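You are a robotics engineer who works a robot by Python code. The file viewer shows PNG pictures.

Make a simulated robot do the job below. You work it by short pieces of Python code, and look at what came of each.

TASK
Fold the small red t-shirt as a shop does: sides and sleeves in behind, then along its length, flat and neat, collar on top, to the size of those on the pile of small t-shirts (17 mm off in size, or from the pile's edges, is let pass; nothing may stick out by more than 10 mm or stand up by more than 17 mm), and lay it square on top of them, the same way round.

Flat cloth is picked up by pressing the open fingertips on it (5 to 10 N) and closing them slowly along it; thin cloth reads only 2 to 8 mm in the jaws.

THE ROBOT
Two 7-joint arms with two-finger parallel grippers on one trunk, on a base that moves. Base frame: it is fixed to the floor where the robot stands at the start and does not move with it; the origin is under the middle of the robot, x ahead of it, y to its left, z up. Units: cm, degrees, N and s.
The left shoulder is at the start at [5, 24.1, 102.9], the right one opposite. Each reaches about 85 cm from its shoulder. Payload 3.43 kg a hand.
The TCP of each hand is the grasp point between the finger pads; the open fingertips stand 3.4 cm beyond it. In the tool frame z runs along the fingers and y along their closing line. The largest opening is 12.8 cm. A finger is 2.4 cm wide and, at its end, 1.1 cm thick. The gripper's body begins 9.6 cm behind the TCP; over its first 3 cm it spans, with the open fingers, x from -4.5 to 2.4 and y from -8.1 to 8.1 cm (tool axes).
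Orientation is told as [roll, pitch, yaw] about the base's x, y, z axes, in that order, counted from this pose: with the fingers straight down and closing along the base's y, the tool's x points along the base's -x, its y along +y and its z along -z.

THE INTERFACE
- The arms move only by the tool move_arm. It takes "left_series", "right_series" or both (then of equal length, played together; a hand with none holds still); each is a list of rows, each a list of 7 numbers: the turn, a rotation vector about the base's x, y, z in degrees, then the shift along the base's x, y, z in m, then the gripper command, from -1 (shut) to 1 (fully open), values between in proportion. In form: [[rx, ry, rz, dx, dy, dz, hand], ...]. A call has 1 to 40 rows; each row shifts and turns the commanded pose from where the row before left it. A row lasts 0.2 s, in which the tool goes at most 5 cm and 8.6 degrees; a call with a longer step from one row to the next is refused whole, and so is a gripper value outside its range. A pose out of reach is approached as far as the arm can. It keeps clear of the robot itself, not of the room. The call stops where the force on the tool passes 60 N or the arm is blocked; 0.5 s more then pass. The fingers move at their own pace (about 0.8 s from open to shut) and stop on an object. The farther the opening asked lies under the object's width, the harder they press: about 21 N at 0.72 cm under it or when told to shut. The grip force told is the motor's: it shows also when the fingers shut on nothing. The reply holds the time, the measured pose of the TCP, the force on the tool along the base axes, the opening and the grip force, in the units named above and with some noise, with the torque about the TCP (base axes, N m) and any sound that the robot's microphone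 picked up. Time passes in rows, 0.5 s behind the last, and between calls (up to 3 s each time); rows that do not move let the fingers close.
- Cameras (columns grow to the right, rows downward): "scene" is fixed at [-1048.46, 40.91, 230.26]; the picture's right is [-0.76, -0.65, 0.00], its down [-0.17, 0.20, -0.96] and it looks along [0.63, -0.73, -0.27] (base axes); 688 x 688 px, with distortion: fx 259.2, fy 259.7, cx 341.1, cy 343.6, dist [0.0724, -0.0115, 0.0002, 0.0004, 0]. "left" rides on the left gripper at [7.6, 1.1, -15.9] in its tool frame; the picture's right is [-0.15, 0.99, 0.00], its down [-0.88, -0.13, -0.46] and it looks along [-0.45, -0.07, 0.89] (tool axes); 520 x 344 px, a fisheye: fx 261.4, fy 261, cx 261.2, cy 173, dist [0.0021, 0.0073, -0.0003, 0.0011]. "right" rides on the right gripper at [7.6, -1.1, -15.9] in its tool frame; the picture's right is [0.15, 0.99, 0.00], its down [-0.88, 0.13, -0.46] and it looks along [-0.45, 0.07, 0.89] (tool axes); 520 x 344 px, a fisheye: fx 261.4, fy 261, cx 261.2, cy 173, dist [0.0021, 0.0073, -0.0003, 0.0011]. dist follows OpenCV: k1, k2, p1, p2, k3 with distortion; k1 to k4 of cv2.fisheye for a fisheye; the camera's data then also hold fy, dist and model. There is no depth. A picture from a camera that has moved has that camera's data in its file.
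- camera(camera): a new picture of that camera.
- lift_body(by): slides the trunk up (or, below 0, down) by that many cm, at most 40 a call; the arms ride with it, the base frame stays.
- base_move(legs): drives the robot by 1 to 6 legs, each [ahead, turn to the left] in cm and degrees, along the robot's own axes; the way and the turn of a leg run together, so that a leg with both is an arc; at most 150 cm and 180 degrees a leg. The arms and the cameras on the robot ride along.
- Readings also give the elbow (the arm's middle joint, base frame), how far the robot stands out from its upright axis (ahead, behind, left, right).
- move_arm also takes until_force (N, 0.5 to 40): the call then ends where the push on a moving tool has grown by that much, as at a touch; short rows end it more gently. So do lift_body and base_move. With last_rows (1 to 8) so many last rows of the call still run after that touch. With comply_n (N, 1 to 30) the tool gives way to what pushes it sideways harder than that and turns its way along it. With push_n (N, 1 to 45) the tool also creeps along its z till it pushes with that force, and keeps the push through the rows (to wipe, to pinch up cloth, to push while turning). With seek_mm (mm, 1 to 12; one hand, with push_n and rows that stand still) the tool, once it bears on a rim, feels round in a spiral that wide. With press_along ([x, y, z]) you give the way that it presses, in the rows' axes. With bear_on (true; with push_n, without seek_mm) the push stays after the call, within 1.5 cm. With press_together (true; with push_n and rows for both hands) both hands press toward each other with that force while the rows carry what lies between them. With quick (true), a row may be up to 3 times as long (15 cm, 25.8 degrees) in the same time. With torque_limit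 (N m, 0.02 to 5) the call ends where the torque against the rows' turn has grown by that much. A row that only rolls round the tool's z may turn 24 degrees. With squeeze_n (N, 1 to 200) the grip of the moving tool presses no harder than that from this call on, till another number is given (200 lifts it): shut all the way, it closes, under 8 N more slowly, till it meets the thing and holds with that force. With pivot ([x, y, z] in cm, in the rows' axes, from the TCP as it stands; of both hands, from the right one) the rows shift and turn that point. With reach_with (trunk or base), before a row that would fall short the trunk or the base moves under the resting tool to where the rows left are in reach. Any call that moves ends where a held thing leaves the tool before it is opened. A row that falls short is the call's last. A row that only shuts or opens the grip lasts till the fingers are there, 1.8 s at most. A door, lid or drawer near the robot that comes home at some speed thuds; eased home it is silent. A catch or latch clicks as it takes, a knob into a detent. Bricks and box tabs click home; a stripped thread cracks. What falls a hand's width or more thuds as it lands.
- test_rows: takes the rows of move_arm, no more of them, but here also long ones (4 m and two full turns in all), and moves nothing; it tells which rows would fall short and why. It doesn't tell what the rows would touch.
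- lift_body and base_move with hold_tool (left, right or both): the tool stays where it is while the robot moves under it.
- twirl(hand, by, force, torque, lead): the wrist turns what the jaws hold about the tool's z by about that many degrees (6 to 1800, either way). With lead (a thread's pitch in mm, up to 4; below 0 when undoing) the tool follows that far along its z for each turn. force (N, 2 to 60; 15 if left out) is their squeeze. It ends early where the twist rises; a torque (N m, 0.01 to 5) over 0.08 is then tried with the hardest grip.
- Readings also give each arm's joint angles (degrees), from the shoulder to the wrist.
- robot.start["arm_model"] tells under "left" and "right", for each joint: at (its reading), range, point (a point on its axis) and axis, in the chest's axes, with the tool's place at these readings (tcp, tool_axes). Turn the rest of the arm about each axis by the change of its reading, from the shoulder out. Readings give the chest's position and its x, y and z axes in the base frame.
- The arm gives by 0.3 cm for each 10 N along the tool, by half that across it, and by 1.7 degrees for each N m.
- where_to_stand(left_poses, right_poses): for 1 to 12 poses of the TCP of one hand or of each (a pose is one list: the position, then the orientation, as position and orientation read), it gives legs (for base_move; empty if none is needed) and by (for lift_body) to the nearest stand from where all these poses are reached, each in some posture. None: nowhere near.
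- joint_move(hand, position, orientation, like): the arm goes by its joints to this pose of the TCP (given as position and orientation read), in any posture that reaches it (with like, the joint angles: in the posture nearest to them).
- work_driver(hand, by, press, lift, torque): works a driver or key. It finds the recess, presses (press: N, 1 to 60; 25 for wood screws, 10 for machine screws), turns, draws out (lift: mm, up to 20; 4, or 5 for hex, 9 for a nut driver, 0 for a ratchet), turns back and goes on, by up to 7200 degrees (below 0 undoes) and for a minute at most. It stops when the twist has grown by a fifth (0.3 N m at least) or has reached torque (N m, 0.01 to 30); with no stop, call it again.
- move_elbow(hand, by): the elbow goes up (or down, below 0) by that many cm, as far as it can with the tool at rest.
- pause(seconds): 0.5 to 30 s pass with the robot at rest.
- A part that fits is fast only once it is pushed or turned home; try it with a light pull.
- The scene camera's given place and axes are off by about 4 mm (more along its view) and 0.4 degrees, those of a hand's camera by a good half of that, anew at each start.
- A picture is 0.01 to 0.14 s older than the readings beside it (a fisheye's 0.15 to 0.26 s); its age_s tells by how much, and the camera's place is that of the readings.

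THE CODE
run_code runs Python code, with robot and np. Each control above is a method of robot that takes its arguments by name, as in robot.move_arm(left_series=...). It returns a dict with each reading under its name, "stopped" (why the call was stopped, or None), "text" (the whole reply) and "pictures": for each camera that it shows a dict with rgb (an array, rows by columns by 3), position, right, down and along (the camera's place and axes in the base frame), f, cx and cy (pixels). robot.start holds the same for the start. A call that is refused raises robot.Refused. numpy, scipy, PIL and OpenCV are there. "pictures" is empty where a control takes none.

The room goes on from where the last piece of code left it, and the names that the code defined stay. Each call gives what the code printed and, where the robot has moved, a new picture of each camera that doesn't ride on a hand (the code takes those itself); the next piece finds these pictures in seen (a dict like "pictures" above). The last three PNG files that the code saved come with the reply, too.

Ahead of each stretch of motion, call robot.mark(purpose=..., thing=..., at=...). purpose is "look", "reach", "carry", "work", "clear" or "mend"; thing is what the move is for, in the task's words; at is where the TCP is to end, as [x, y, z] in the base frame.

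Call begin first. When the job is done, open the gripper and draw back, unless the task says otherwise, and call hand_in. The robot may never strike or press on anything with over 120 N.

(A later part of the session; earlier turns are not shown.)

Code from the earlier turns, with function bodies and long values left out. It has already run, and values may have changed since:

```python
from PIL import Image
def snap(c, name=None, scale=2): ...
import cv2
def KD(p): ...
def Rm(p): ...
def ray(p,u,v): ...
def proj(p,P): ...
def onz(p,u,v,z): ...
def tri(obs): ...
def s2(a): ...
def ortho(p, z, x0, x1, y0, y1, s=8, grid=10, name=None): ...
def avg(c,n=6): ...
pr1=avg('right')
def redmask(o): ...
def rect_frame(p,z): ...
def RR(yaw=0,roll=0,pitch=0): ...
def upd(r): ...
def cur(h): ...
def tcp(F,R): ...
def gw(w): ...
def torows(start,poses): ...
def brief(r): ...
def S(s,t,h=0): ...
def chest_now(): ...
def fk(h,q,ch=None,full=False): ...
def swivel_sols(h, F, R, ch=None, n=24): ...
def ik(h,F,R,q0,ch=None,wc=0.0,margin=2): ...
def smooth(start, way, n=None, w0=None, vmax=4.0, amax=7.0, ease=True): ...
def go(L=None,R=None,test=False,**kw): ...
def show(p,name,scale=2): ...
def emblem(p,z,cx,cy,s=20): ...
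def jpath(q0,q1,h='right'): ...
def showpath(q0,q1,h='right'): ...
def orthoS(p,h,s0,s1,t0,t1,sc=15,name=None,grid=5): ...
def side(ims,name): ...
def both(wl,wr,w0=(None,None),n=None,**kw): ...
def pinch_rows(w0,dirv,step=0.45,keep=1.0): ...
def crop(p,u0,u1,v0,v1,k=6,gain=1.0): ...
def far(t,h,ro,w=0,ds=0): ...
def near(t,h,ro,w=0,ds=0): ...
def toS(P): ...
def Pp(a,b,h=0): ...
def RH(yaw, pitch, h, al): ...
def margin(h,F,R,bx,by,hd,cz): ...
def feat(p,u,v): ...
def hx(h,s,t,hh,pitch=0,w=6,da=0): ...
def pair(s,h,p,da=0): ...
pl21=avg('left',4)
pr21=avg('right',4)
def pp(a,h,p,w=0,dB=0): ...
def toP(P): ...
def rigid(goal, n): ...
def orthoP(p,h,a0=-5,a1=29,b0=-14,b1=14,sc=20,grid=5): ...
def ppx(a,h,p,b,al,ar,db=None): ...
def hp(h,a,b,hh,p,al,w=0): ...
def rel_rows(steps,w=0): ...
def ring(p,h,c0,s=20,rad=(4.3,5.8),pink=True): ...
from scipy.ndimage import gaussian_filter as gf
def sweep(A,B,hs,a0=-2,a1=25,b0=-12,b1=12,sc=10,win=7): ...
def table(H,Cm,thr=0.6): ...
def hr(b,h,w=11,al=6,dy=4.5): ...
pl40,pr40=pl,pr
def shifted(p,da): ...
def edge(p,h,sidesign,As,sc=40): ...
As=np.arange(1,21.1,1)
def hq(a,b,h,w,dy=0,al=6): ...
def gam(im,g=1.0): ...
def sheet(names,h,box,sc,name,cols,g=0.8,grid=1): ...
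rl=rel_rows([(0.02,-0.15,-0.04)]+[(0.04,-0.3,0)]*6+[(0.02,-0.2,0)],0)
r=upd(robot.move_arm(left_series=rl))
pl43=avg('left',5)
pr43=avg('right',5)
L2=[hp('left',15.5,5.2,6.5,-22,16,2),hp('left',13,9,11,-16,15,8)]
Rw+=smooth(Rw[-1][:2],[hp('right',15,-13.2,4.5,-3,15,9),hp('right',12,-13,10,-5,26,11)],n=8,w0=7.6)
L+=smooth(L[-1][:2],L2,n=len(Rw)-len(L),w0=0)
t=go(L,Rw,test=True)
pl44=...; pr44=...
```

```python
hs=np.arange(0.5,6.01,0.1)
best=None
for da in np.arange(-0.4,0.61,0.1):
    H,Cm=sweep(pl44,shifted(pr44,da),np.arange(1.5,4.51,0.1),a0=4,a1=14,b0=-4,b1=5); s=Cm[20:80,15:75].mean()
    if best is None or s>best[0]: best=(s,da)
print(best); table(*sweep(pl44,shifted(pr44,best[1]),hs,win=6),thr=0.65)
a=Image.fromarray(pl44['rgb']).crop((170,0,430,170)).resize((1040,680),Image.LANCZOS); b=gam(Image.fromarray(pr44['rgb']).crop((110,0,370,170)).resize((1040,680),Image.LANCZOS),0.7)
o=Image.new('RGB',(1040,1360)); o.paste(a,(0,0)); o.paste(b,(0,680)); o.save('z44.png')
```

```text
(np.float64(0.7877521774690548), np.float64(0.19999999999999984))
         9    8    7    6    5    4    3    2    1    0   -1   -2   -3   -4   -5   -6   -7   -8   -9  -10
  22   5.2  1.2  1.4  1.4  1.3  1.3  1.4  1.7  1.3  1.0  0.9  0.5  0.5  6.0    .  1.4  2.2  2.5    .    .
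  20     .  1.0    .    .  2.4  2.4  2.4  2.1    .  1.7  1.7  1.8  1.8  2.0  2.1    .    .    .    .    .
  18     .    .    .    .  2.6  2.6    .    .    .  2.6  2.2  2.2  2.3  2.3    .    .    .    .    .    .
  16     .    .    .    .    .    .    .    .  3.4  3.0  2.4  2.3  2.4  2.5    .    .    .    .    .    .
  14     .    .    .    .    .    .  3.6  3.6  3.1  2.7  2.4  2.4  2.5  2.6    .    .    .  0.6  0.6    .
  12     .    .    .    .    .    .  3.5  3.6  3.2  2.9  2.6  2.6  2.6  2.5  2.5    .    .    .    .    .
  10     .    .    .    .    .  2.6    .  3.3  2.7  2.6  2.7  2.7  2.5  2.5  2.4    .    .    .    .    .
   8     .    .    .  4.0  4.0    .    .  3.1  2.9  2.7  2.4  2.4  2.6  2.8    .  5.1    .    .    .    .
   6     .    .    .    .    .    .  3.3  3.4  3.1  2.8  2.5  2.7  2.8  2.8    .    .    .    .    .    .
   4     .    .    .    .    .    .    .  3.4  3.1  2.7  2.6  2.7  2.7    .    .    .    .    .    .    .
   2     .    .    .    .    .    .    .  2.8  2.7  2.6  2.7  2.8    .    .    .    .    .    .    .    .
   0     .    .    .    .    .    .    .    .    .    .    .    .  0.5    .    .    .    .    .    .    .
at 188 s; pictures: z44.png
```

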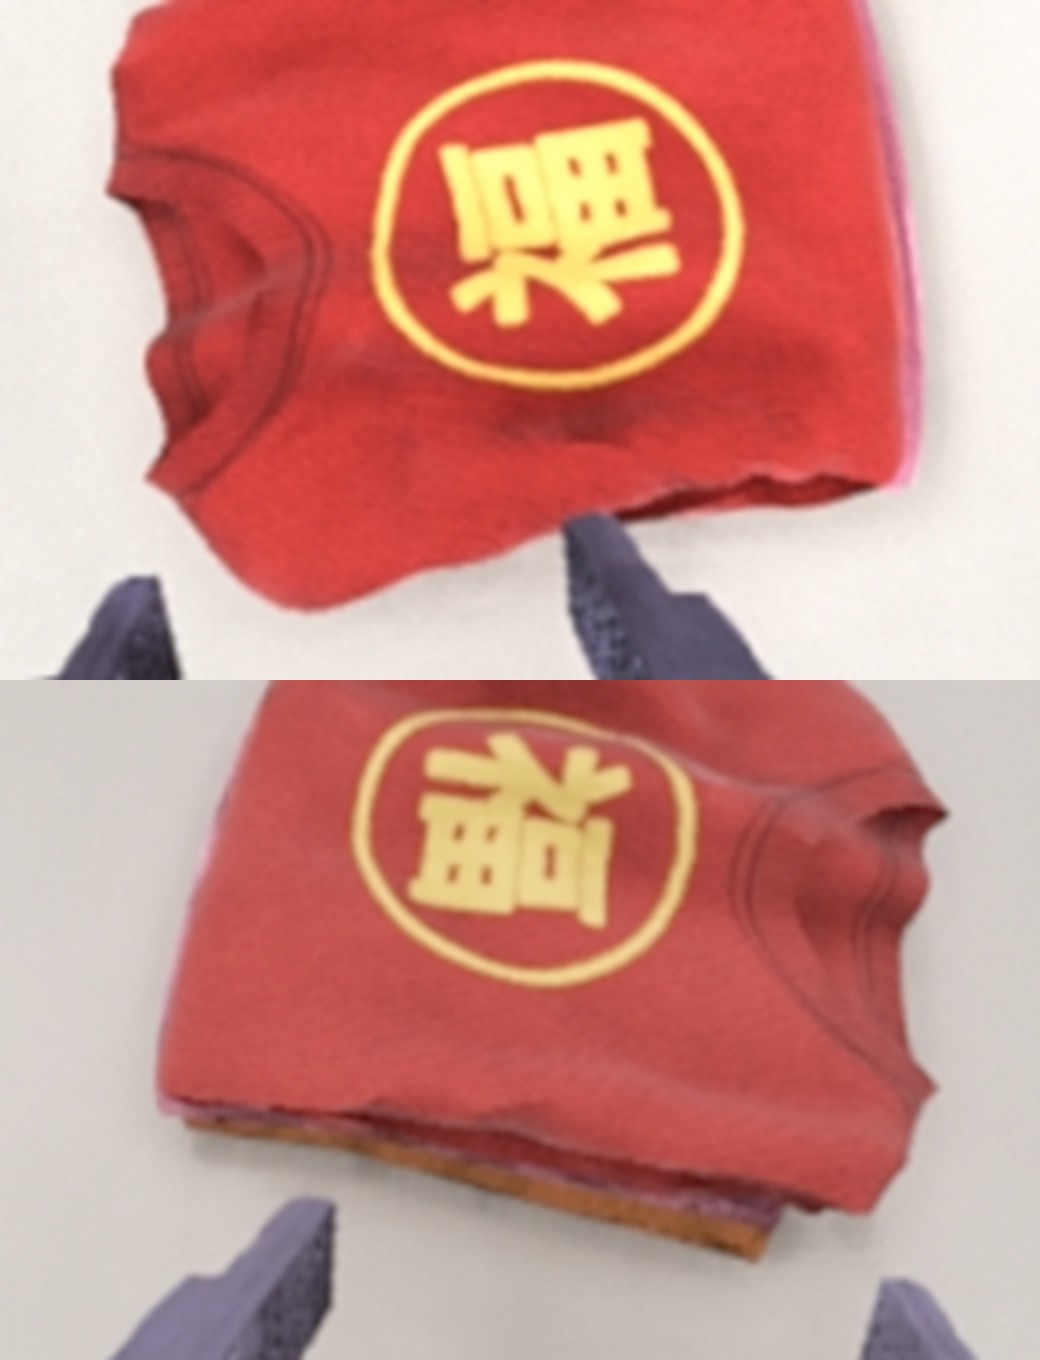

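```python
ac=17.3; wq=2.0
app=smooth(cur('left'),[hp('left',16.2,12.0,6,-19,11,3),hp('left',ac,12.5,2.5,-20,9,wq),hp('left',ac,12.2,-0.2,-20,9,wq)],w0=8,vmax=2.2)
sc_=[(11.6,-0.3),(11.1,-0.3),(10.7,-0.3),(10.4,-0.15),(10.3,0.3),(10.15,0.8),(9.9,1.25),(9.55,1.48),(9.2,1.55),(8.9,1.55),(8.7,1.55)]
L=app+[hp('left',ac,b,h,-20,9,wq) for b,h in sc_]
t=go(L,None,test=True)
if 'every row' in t:
    robot.mark(purpose="mend", thing="small red t-shirt", at=list(map(float,tcp(*L[-1][:2]))))
    go(L,None); print(toP(cur('left')[0]))
    pl45=avg('left',5); pr45=avg('right',5)
    side([orthoP(pl45,2),orthoP(pr45,2)],'o')
    print('L',' '.join(f'{x:5.1f}' for x in edge(pl45,1.5,1,As)))
    print('R',' '.join(f'{x:5.1f}' for x in edge(pr45,1.5,-1,As)))
```

```text
every row is in reach
stopped None t 192.7
left tip [ 68.38 -71.56  84.85] ori [-20.5, 8.3, -9.6] F [1.8, -3.0, -2.6] w 1.92 grip 0.0 j [84.0, 16.0, -97.9, 51.6, -73.2, 62.4, -111.7] el [67.3, -34.0, 115.6]
right tip [ 47.41 -63.93  93.23] ori [5.1, 26.1, 175.5] F [-0.8, -0.9, -1.1] w 11.02 grip 0.1 j [82.2, 35.2, -85.7, 127.6, -118.7, 81.4, 52.9] el [13.7, -80.8, 115.6]
[17.2846574   8.69068025  1.54867162]
L   8.3   8.4   8.5   8.5   8.4   8.4   8.4   8.5   8.5   8.6   8.7   8.9   8.9   8.6   8.4   8.5   8.5   8.5   8.7   8.4   8.3
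R  -9.5  -9.5  -9.6  -9.6  -9.6  -9.7  -9.9 -10.0 -10.2 -10.3 -10.4 -10.6 -10.7 -10.7 -10.8 -11.0 -11.1  -9.7  -9.5  -9.3  -9.0
at 193 s; pictures: scene, o.png
```

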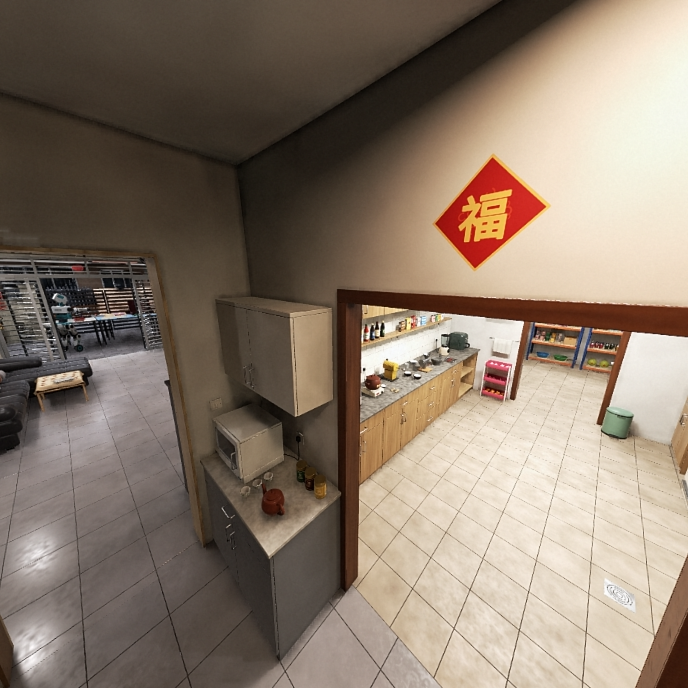

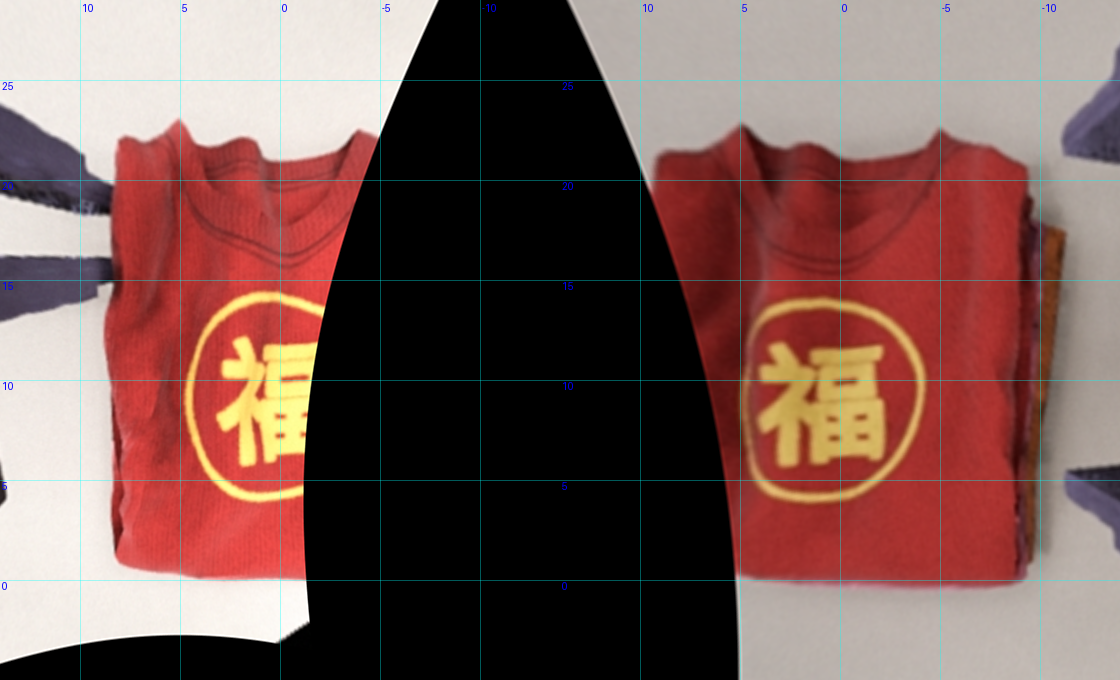

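```python
dn=[(8.85,1.48),(9.15,1.3),(9.5,1.05),(9.85,0.75),(10.25,0.35),(10.9,0.05),(11.9,0.05)]
L=[hp('left',ac,b,h,-20,9,wq) for b,h in dn]
L+=smooth(L[-1][:2],[hp('left',16.3,13.0,3,-20,11,3.5),hp('left',13,9.5,11,-16,15,11)],n=9,w0=wq)
t=go(L,None,test=True)
if 'every row' in t:
    robot.mark(purpose="clear", thing="small red t-shirt", at=list(map(float,tcp(*L[-1][:2]))))
    go(L,None)
    pl46=avg('left',10); pr46=avg('right',10)
    side([orthoP(pl46,2),orthoP(pr46,2)],'o'); print(toP(pl46['position']),toP(pr46['position']))
    print('L',' '.join(f'{x:5.1f}' for x in edge(pl46,1.5,1,As)))
    table(*sweep(pl46,shifted(pr46,0.2),hs,win=6),thr=0.65)
```

```text
every row is in reach
stopped None t 196.7
left tip [ 69.7  -67.38  94.28] ori [-16.8, 14.3, -10.5] F [0.1, 0.2, -1.5] w 10.96 grip 0.1 j [92.5, 20.3, -95.3, 51.6, -65.6, 78.3, -114.0] el [68.6, -32.1, 120.2]
right tip [ 47.41 -63.91  93.23] ori [5.1, 26.1, 175.5] F [-0.7, -0.2, 0.3] w 11.02 grip 0.1 j [82.1, 35.2, -85.8, 127.6, -118.9, 81.4, 53.0] el [13.7, -80.8, 115.7]
[ 6.13793743  7.08034774 30.5       ] [  9.20782333 -14.65182888  30.55      ]
L   8.3   8.4   8.6   8.7   8.6   8.6   8.6   8.7   8.8   8.8   9.0   9.3   9.5   9.6   9.6   9.8   9.9   9.9   9.9   9.6   8.6
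         9    8    7    6    5    4    3    2    1    0   -1   -2   -3   -4   -5   -6   -7   -8   -9  -10
  22   1.2  1.7  1.6  1.3  1.2  1.2  1.5  1.5  1.2  0.8  0.8  0.8  0.6  6.0  0.9  1.4  2.3    .    .    .
  20     .    .  2.3  2.4  2.3  2.3  2.3    .    .  1.7  1.9  1.9  2.1  2.2  2.3    .    .    .    .    .
  18     .    .    .    .  2.6    .    .    .    .  2.6  2.5  2.4  2.5  2.5    .    .    .  1.5    .    .
  16     .    .    .    .    .    .    .  3.5  3.2  2.6  2.5  2.5  2.6    .    .    .    .    .    .    .
  14     .    .    .    .    .  3.5  3.7  3.7  2.6  2.4  2.3  2.4  2.5  2.5    .    .    .    .    .    .
  12     .    .    .    .    .    .  3.4  3.3  3.0  2.5  2.6  2.6  2.6  2.5    .    .    .    .    .    .
  10     .    .    .    .    .    .  3.4  2.9  2.7  2.6  2.7  2.7  2.6  2.5    .    .    .    .    .    .
   8     .    .    .  3.5  3.6    .  3.4  3.1  2.9  2.6  2.5  2.5  2.8    .  4.5  4.4    .    .    .    .
   6     .    .    .    .    .    .  3.3  3.3  3.1  2.8  2.8  2.9  3.0    .    .    .    .    .    .    .
   4     .    .    .    .    .    .  3.1  3.1  2.7  2.7  3.0  3.0    .    .    .    .    .    .    .    .
   2     .    .    .    .    .    .    .  2.9  2.8  2.7    .    .    .    .    .    .    .    .    .    .
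   0     .    .    .    .    .    .    .    .    .    .    .    .    .    .    .    .    .    .    .    .
at 197 s; pictures: scene, o.png
```

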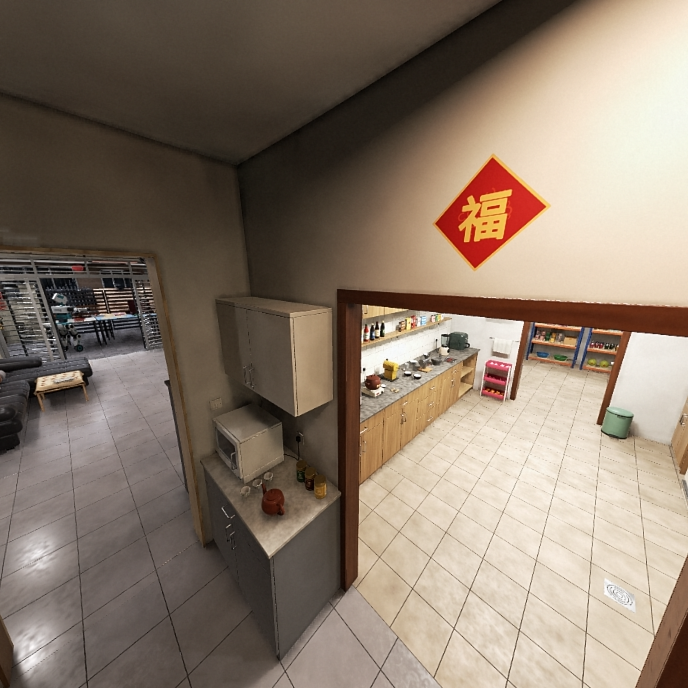

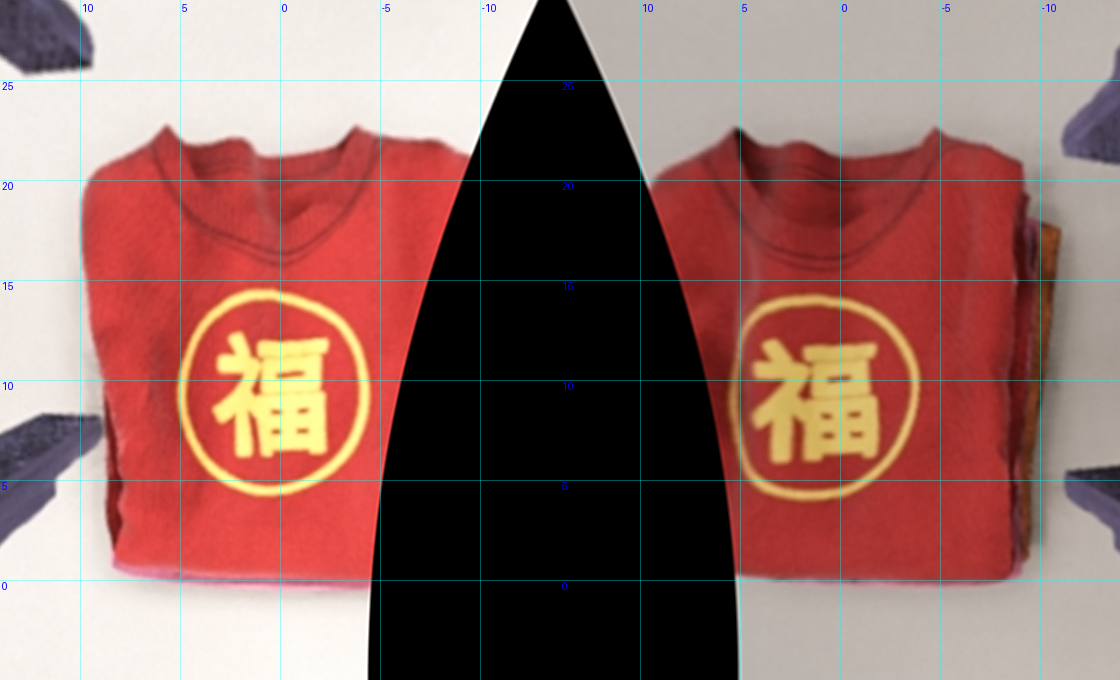

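```python
def shift_of(p,q,box,h):
    A_=[np.array(orthoP(x,h,*box,sc=10,grid=0)).astype(np.float32).mean(-1) for x in (p,q)]
    A_=[gf(a,1)-gf(a,8) for a in A_]; m=12
    res=cv2.matchTemplate(A_[1],A_[0][m:-m,m:-m],cv2.TM_CCOEFF_NORMED); i,j=np.unravel_index(res.argmax(),res.shape)
    return round(-(i-m)/10,2),round(-(j-m)/10,2),round(float(res.max()),2)
sheet(['pr45','pr46'],-3.1,(-10,50,-25,10),11,'tab',2,g=1.0,grid=5)
for p,q in (('pr44','pr45'),('pr45','pr46')):
    print(p,q,'ring',shift_of(globals()[p],globals()[q],(3,15,-6,0),2.5),'mat',shift_of(globals()[p],globals()[q],(33,55,-22,-5),-3.1))
for p,q in (('pl39','pl40'),('pl40','pl41'),('pl41','pl44'),('pl44','pl46')):
    print(p,q,'ring',shift_of(globals()[p],globals()[q],(3,9,-5,5),2.5),'trousers',shift_of(globals()[p],globals()[q],(36,62,-5,20),-3.1))
```

```text
pr44 pr45 ring (np.float64(0.0), np.float64(0.0), 0.99) mat (np.float64(0.0), np.float64(0.0), 0.99)
pr45 pr46 ring (np.float64(0.1), np.float64(0.3), 0.99) mat (np.float64(0.0), np.float64(0.0), 1.0)
pl39 pl40 ring (np.float64(0.0), np.float64(0.2), 1.0) trousers (np.float64(-0.1), np.float64(0.3), 0.99)
pl40 pl41 ring (np.float64(0.1), np.float64(0.5), 0.98) trousers (np.float64(0.0), np.float64(0.0), 1.0)
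pl41 pl44 ring (np.float64(0.0), np.float64(-0.4), 0.92) trousers (np.float64(-0.1), np.float64(-0.4), 0.99)
pl44 pl46 ring (np.float64(0.1), np.float64(0.3), 0.98) trousers (np.float64(0.1), np.float64(-0.5), 0.87)
at 197 s; pictures: tab.png
```

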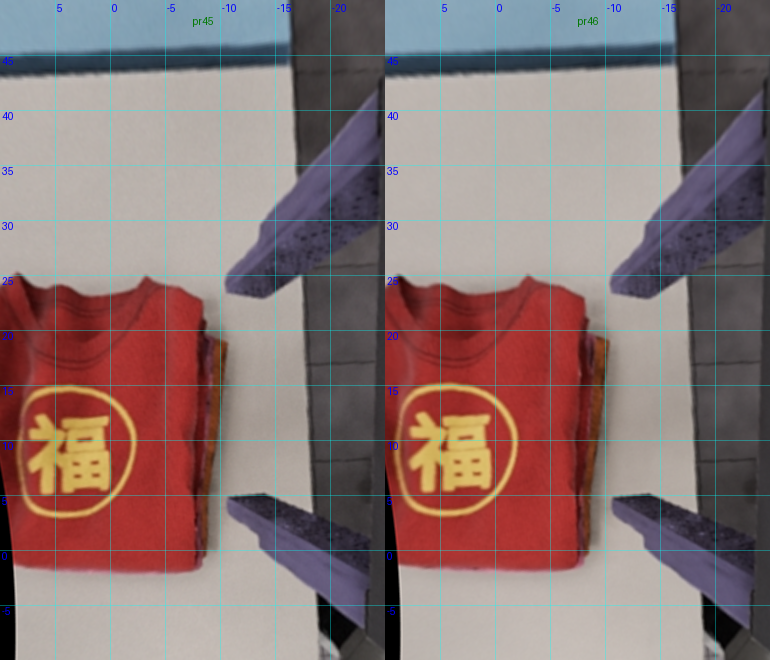

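```python
ims=[gam(orthoP(p,-0.6,-4,4,-11,11,sc=34,grid=1),g) for p,g in ((pl21,1.6),(pr21,1.0),(pl46,1.6),(pr46,0.8))]
ims2=[gam(orthoP(p,-0.9,15,25,-13,-2,sc=34,grid=1),g) for p,g in ((pr1,0.9),(pr21,0.9),(pr40,0.6),(pr46,0.6))]
o=Image.new('RGB',(ims[0].width*2,ims[0].height*2+ims2[0].height))
for i,im in enumerate(ims): o.paste(im,((i%2)*im.width,(i//2)*im.height))
for i,im in enumerate(ims2): o.paste(im,(i*im.width,2*ims[0].height))
o.save('pilepose.png')
```

```text
at 197 s; pictures: pilepose.png
```

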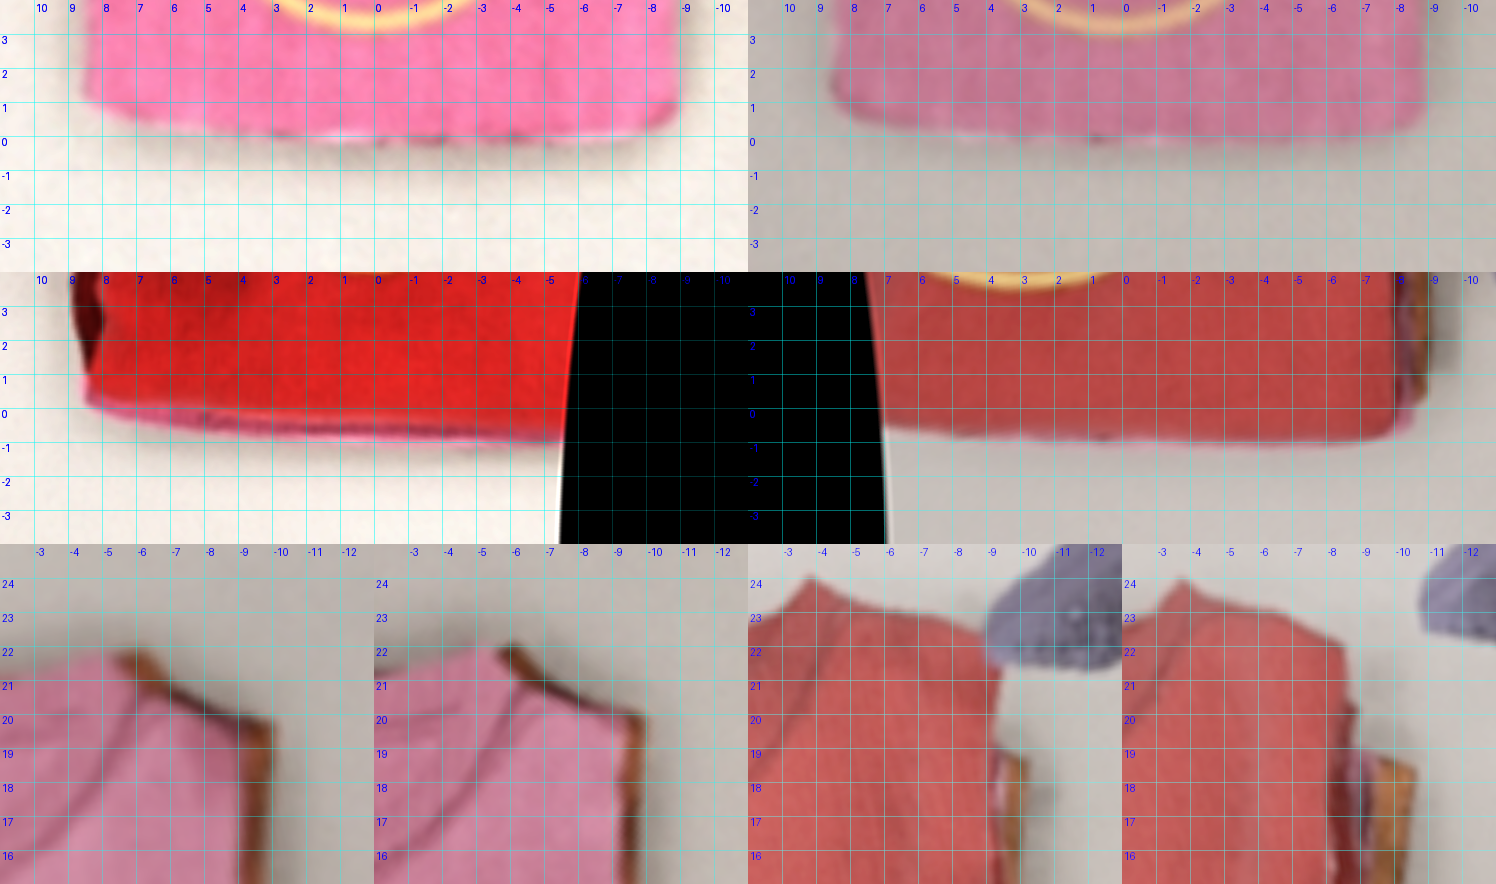

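```python
wl=[hp('left',6.5,6.5,6,-8,17,3),hp('left',3.8,5.3,3.6,-4,18,0),hp('left',3.8,5.3,1.95,-4,18,0)]
wr=[hp('right',6.5,-7.5,6,-4,23,3),hp('right',3.8,-5.0,3.6,-3,21,0),hp('right',3.8,-5.0,2.0,-3,21,0)]
L,Rw=both(wl,wr,w0=(11,11),vmax=1.8)
t=go(L+[hp('left',2.2,5.3,1.95,-4,18,0)],Rw+[hp('right',2.0,-5.0,2.0,-3,21,0)],test=True); print(len(L))
if 'every row' in t:
    robot.mark(purpose="mend", thing="small red t-shirt", at=list(map(float,tcp(*L[-1][:2]))))
    go(L,Rw); print(toP(cur('left')[0]),toP(cur('right')[0]))
    pl47=avg('left',5); pr47=avg('right',5)
    side([orthoP(pl47,2),orthoP(pr47,2)],'o'); print(toP(pl47['position']),toP(pr47['position']))
```

```text
every row is in reach
13
stopped None t 199.7
left tip [ 66.49 -57.78  85.44] ori [-4.1, 18.1, -8.1] F [0.7, 0.3, 2.3] w 0.0 grip 14.6 j [87.1, 28.4, -101.4, 67.7, -68.5, 78.0, -106.7] el [70.5, -28.1, 117.5]
right tip [ 56.36 -56.58  85.5 ] ori [3.4, 21.1, 175.0] F [-1.1, -0.8, 4.5] w 0.0 grip 15.8 j [76.4, 10.9, -92.4, 103.3, -123.2, 78.5, 55.1] el [25.1, -74.8, 112.0]
[3.81149879 5.25793529 2.13651727] [ 3.76148891 -4.94637233  2.20354132]
[ 1.29637875  3.99241808 22.78      ] [ 1.43130304 -4.7887547  22.93      ]
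at 200 s; pictures: scene, o.png
```

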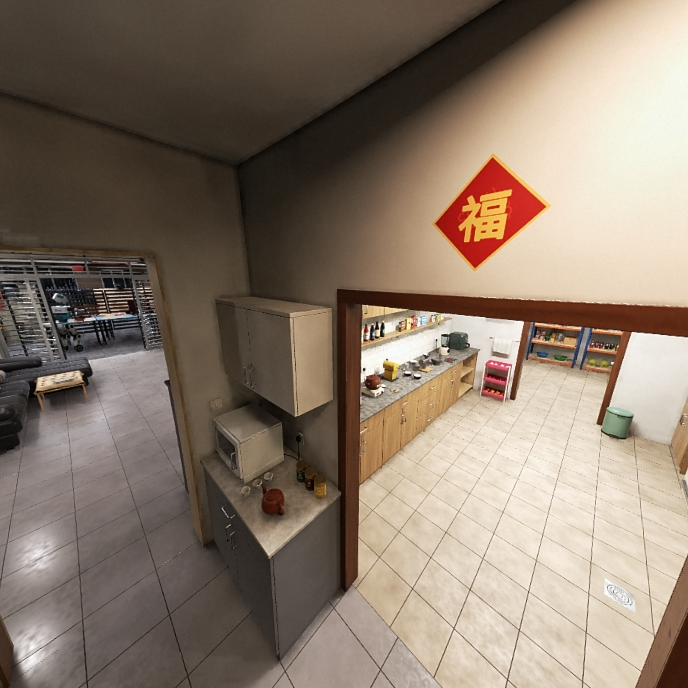

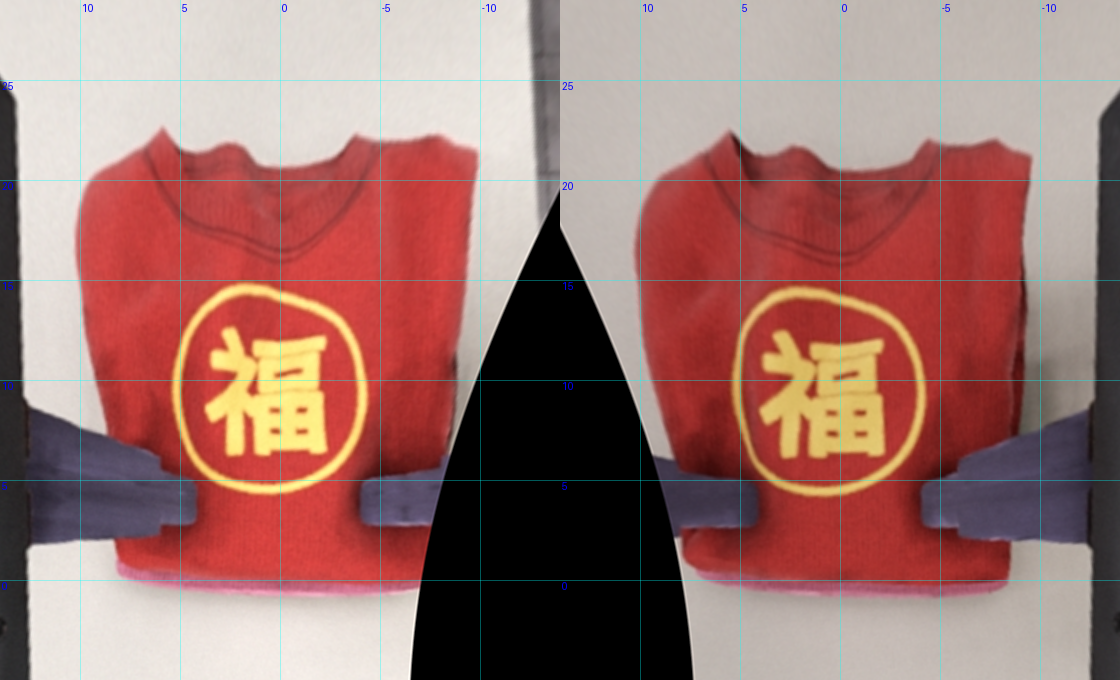

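```python
robot.mark(purpose="mend", thing="small red t-shirt", at=list(map(float,tcp(*hp('left',2.7,5.3,2.2,-4,18)[:2]))))
rl=rel_rows([(0,0,0.2)]+[(-0.18,0,0)]*6,0); rr=rel_rows([(0,0,0.27)]+[(-0.22,0,0)]*6,0)
r=upd(robot.move_arm(left_series=rl,right_series=rr)); brief(r); print(toP(cur('left')[0]),toP(cur('right')[0]))
pl48=avg('left',6); pr48=avg('right',6)
side([orthoP(pl48,2),orthoP(pr48,2)],'o')
for p,q in ((pl47,pl48),(pr47,pr48)): print('sign',shift_of(p,q,(5,14,-4,5),2.7),'collar',shift_of(p,q,(14,25,-7,8),2.3))
ims=[gam(orthoP(p,-0.6,-4,3,-11,11,sc=34,grid=1),g) for p,g in ((pl47,1.6),(pr47,0.9),(pl48,1.6),(pr48,0.9))]
o=Image.new('RGB',(ims[0].width*2,ims[0].height*2))
for i,im in enumerate(ims): o.paste(im,((i%2)*im.width,(i//2)*im.height))
o.save('fe.png')
```

```text
stopped None t 201.4
left tip [ 66.65 -56.72  85.54] ori [-4.2, 18.1, -8.1] F [0.3, -1.2, -1.5] w 0.0 grip 14.6 j [87.4, 30.7, -101.4, 70.5, -68.8, 77.7, -106.1] el [70.9, -26.9, 117.7]
right tip [ 56.44 -55.34  85.64] ori [3.5, 20.9, 174.9] F [-0.5, -1.8, 1.5] w 0.0 grip 15.7 j [76.3, 9.0, -92.3, 103.3, -123.4, 79.6, 56.6] el [25.9, -74.2, 111.9]
[2.73618436 5.29574746 2.23692546] [ 2.52760719 -5.00866048  2.33962922]
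sign (np.float64(-0.8), np.float64(0.0), 0.94) collar (np.float64(-0.2), np.float64(0.3), 0.69)
sign (np.float64(-0.8), np.float64(0.0), 0.96) collar (np.float64(-0.3), np.float64(0.4), 0.74)
at 207 s; pictures: scene, o.png, fe.png
```

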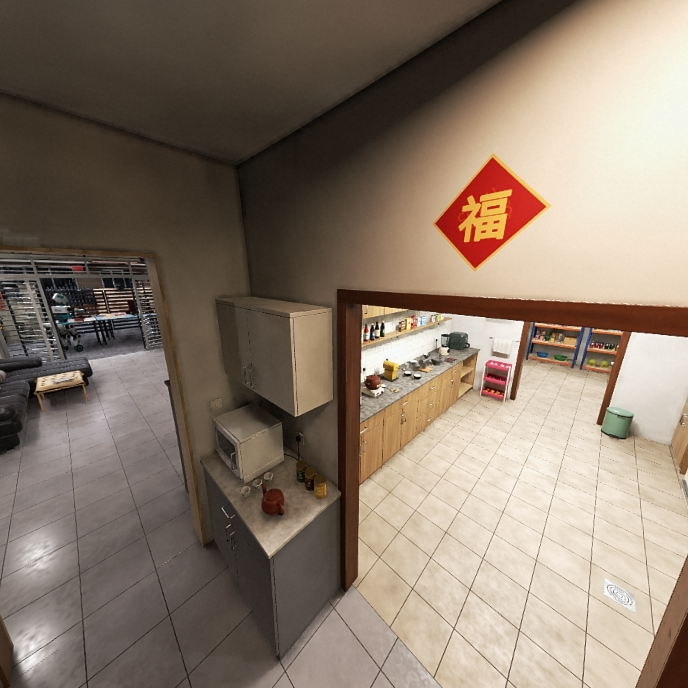

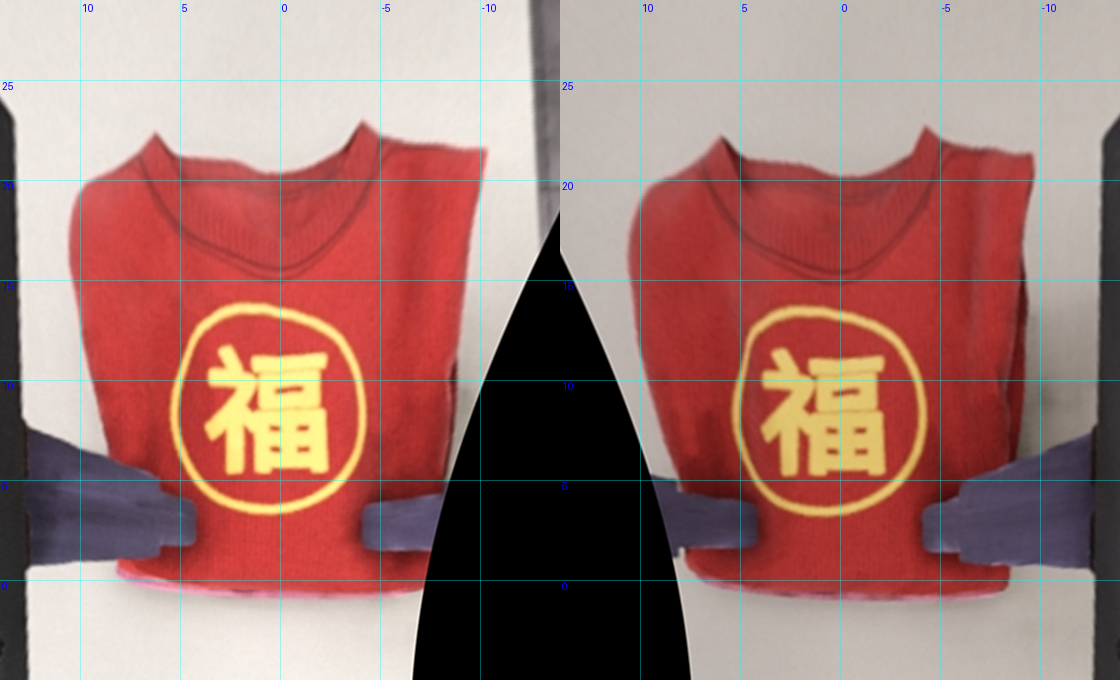

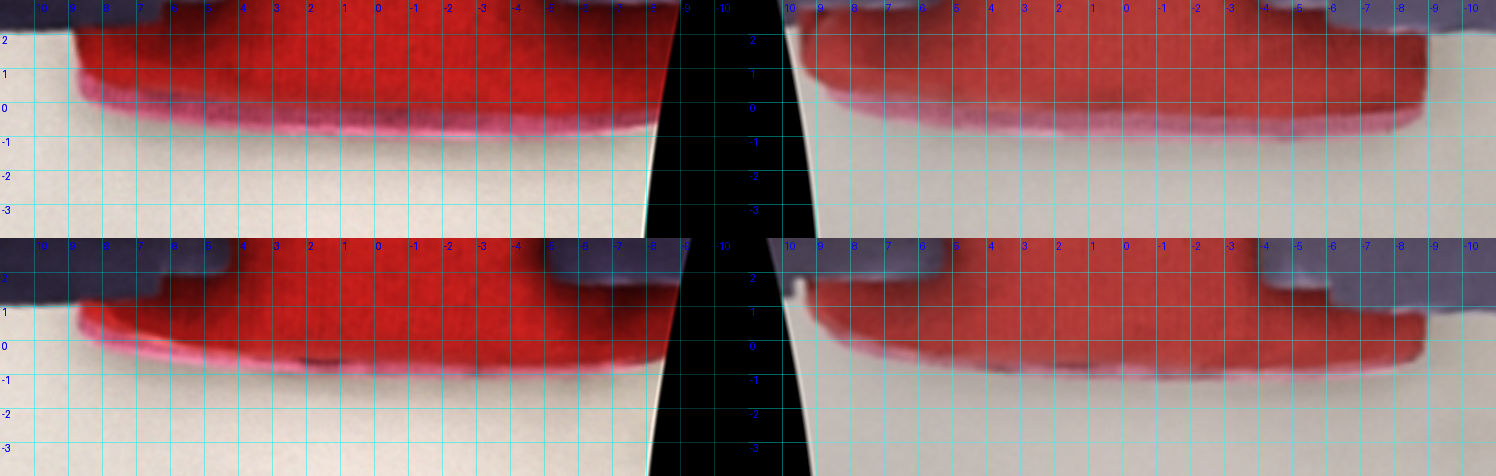

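```python
L=[hp('left',2.7,5.3,h,-4,18,0) for h in (2.5,2.9,3.6)]; Rw=[hp('right',2.5,-5.0,h,-3,21,0) for h in (2.6,3.0,3.7)]
L+=smooth(L[-1][:2],[hp('left',4.5,6.5,7,-7,17,3),hp('left',15,9,12,-10,12,11)],n=9,w0=0)
Rw+=smooth(Rw[-1][:2],[hp('right',4.5,-6.5,7,-3,20,3),hp('right',15,-9.5,12,-3,16,11)],n=9,w0=0)
t=go(L,Rw,test=True)
if 'every row' in t:
    robot.mark(purpose="clear", thing="small red t-shirt", at=list(map(float,tcp(*L[-1][:2]))))
    go(L,Rw)
    pl49=avg('left',10); pr49=avg('right',10)
    side([orthoP(pl49,2),orthoP(pr49,2)],'o'); print(toP(pl49['position']),toP(pr49['position']))
    print('L',' '.join(f'{x:5.1f}' for x in edge(pl49,1.5,1,As)))
    print('R',' '.join(f'{x:5.1f}' for x in edge(pr49,1.5,-1,As)))
    def bestda(A,B):
        return max(((sweep(A,shifted(B,da),np.arange(1.5,4.51,0.1),a0=4,a1=14,b0=-4,b1=5)[1][20:80,15:75].mean(),da) for da in np.arange(-0.4,0.61,0.1)))
    s,da=bestda(pl49,pr49); print(s,da)
    table(*sweep(pl49,shifted(pr49,da),hs,win=6),thr=0.65)
```

```text
every row is in reach
stopped None t 213.8
left tip [ 68.85 -69.34  95.27] ori [-9.6, 11.8, -8.6] F [-0.1, 0.5, -3.8] w 10.96 grip 0.1 j [93.9, 8.4, -96.1, 37.2, -68.5, 85.8, -113.9] el [64.9, -37.4, 121.2]
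right tip [ 50.58 -67.18  95.28] ori [3.2, 16.2, 174.5] F [-1.4, 0.2, -0.6] w 11.02 grip 0.1 j [85.2, 28.2, -81.1, 108.1, -104.6, 87.1, 39.3] el [17.4, -79.9, 117.3]
[10.59067291  5.45395703 32.03      ] [12.6666346  -7.55465869 32.64      ]
L   8.3   8.5   8.7   8.7   8.7   8.7   8.9   9.1   9.2   9.5   9.7   9.9  10.1  10.2  10.4  10.6  10.6  10.5  10.3   9.7   8.2
R  -8.6  -8.6  -8.6  -8.7  -8.7  -8.8  -8.9  -9.1  -9.2  -9.3  -9.3  -9.4  -9.5  -9.5  -9.6  -9.6  -9.7  -9.8  -9.6  -9.6  -7.7
0.9703036148476056 0.09999999999999987
         9    8    7    6    5    4    3    2    1    0   -1   -2   -3   -4   -5   -6   -7   -8   -9  -10
  22   0.5  1.1  1.3  1.3  1.3  1.1  1.1  1.1  1.1  1.1  0.5  0.5  1.1  1.2  1.7  1.9  2.1    .    .    .
  20     .    .  1.9  1.9  1.9  1.7  1.5  1.4  1.3  1.4  1.1  1.8  1.9  2.0  2.1  2.2    .    .    .    .
  18     .    .    .  2.1  2.1  2.1    .    .    .  1.6  1.7  1.7  2.1  2.1  2.2    .    .    .    .    .
  16     .    .    .    .  2.3  2.5  2.7  2.7  2.4  1.9  2.0  2.0  2.1  2.1    .    .    .    .    .    .
  14     .    .    .    .  2.7  2.6  2.6  2.6  2.4  2.2  2.1  2.1  2.2  2.1    .    .    .    .    .    .
  12     .    .    .    .  2.5  2.6  2.7  2.6  2.3  2.1  2.1  2.2  2.2  2.2    .    .    .    .    .    .
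  10     .    .    .  2.0  2.2  2.5  2.7  2.4  2.2  2.2  2.3  2.3  2.1  2.0    .    .    .    .    .    .
   8     .    .  5.4  5.4  2.1  2.4  2.6  2.4  2.3  2.2  2.1  2.1  2.1  2.1  5.8  5.9    .    .    .    .
   6     .    .    .    .  2.3  2.4  2.8  2.7  2.7  2.3  2.1  2.2  2.4  2.3    .    .    .    .    .    .
   4     .    .    .    .    .  2.7  2.8  2.8  2.7  2.3  2.3  2.4  2.5    .    .    .    .    .    .    .
   2     .    .    .    .    .  2.5  2.6  2.6  2.4  2.1  2.2  2.3    .    .    .    .    .    .    .    .
   0     .    .    .    .  1.2  1.8  1.7  1.5  1.4  1.3  1.1  0.9  0.5  0.5    .    .    .    .    .    .
at 214 s; pictures: scene, o.png
```

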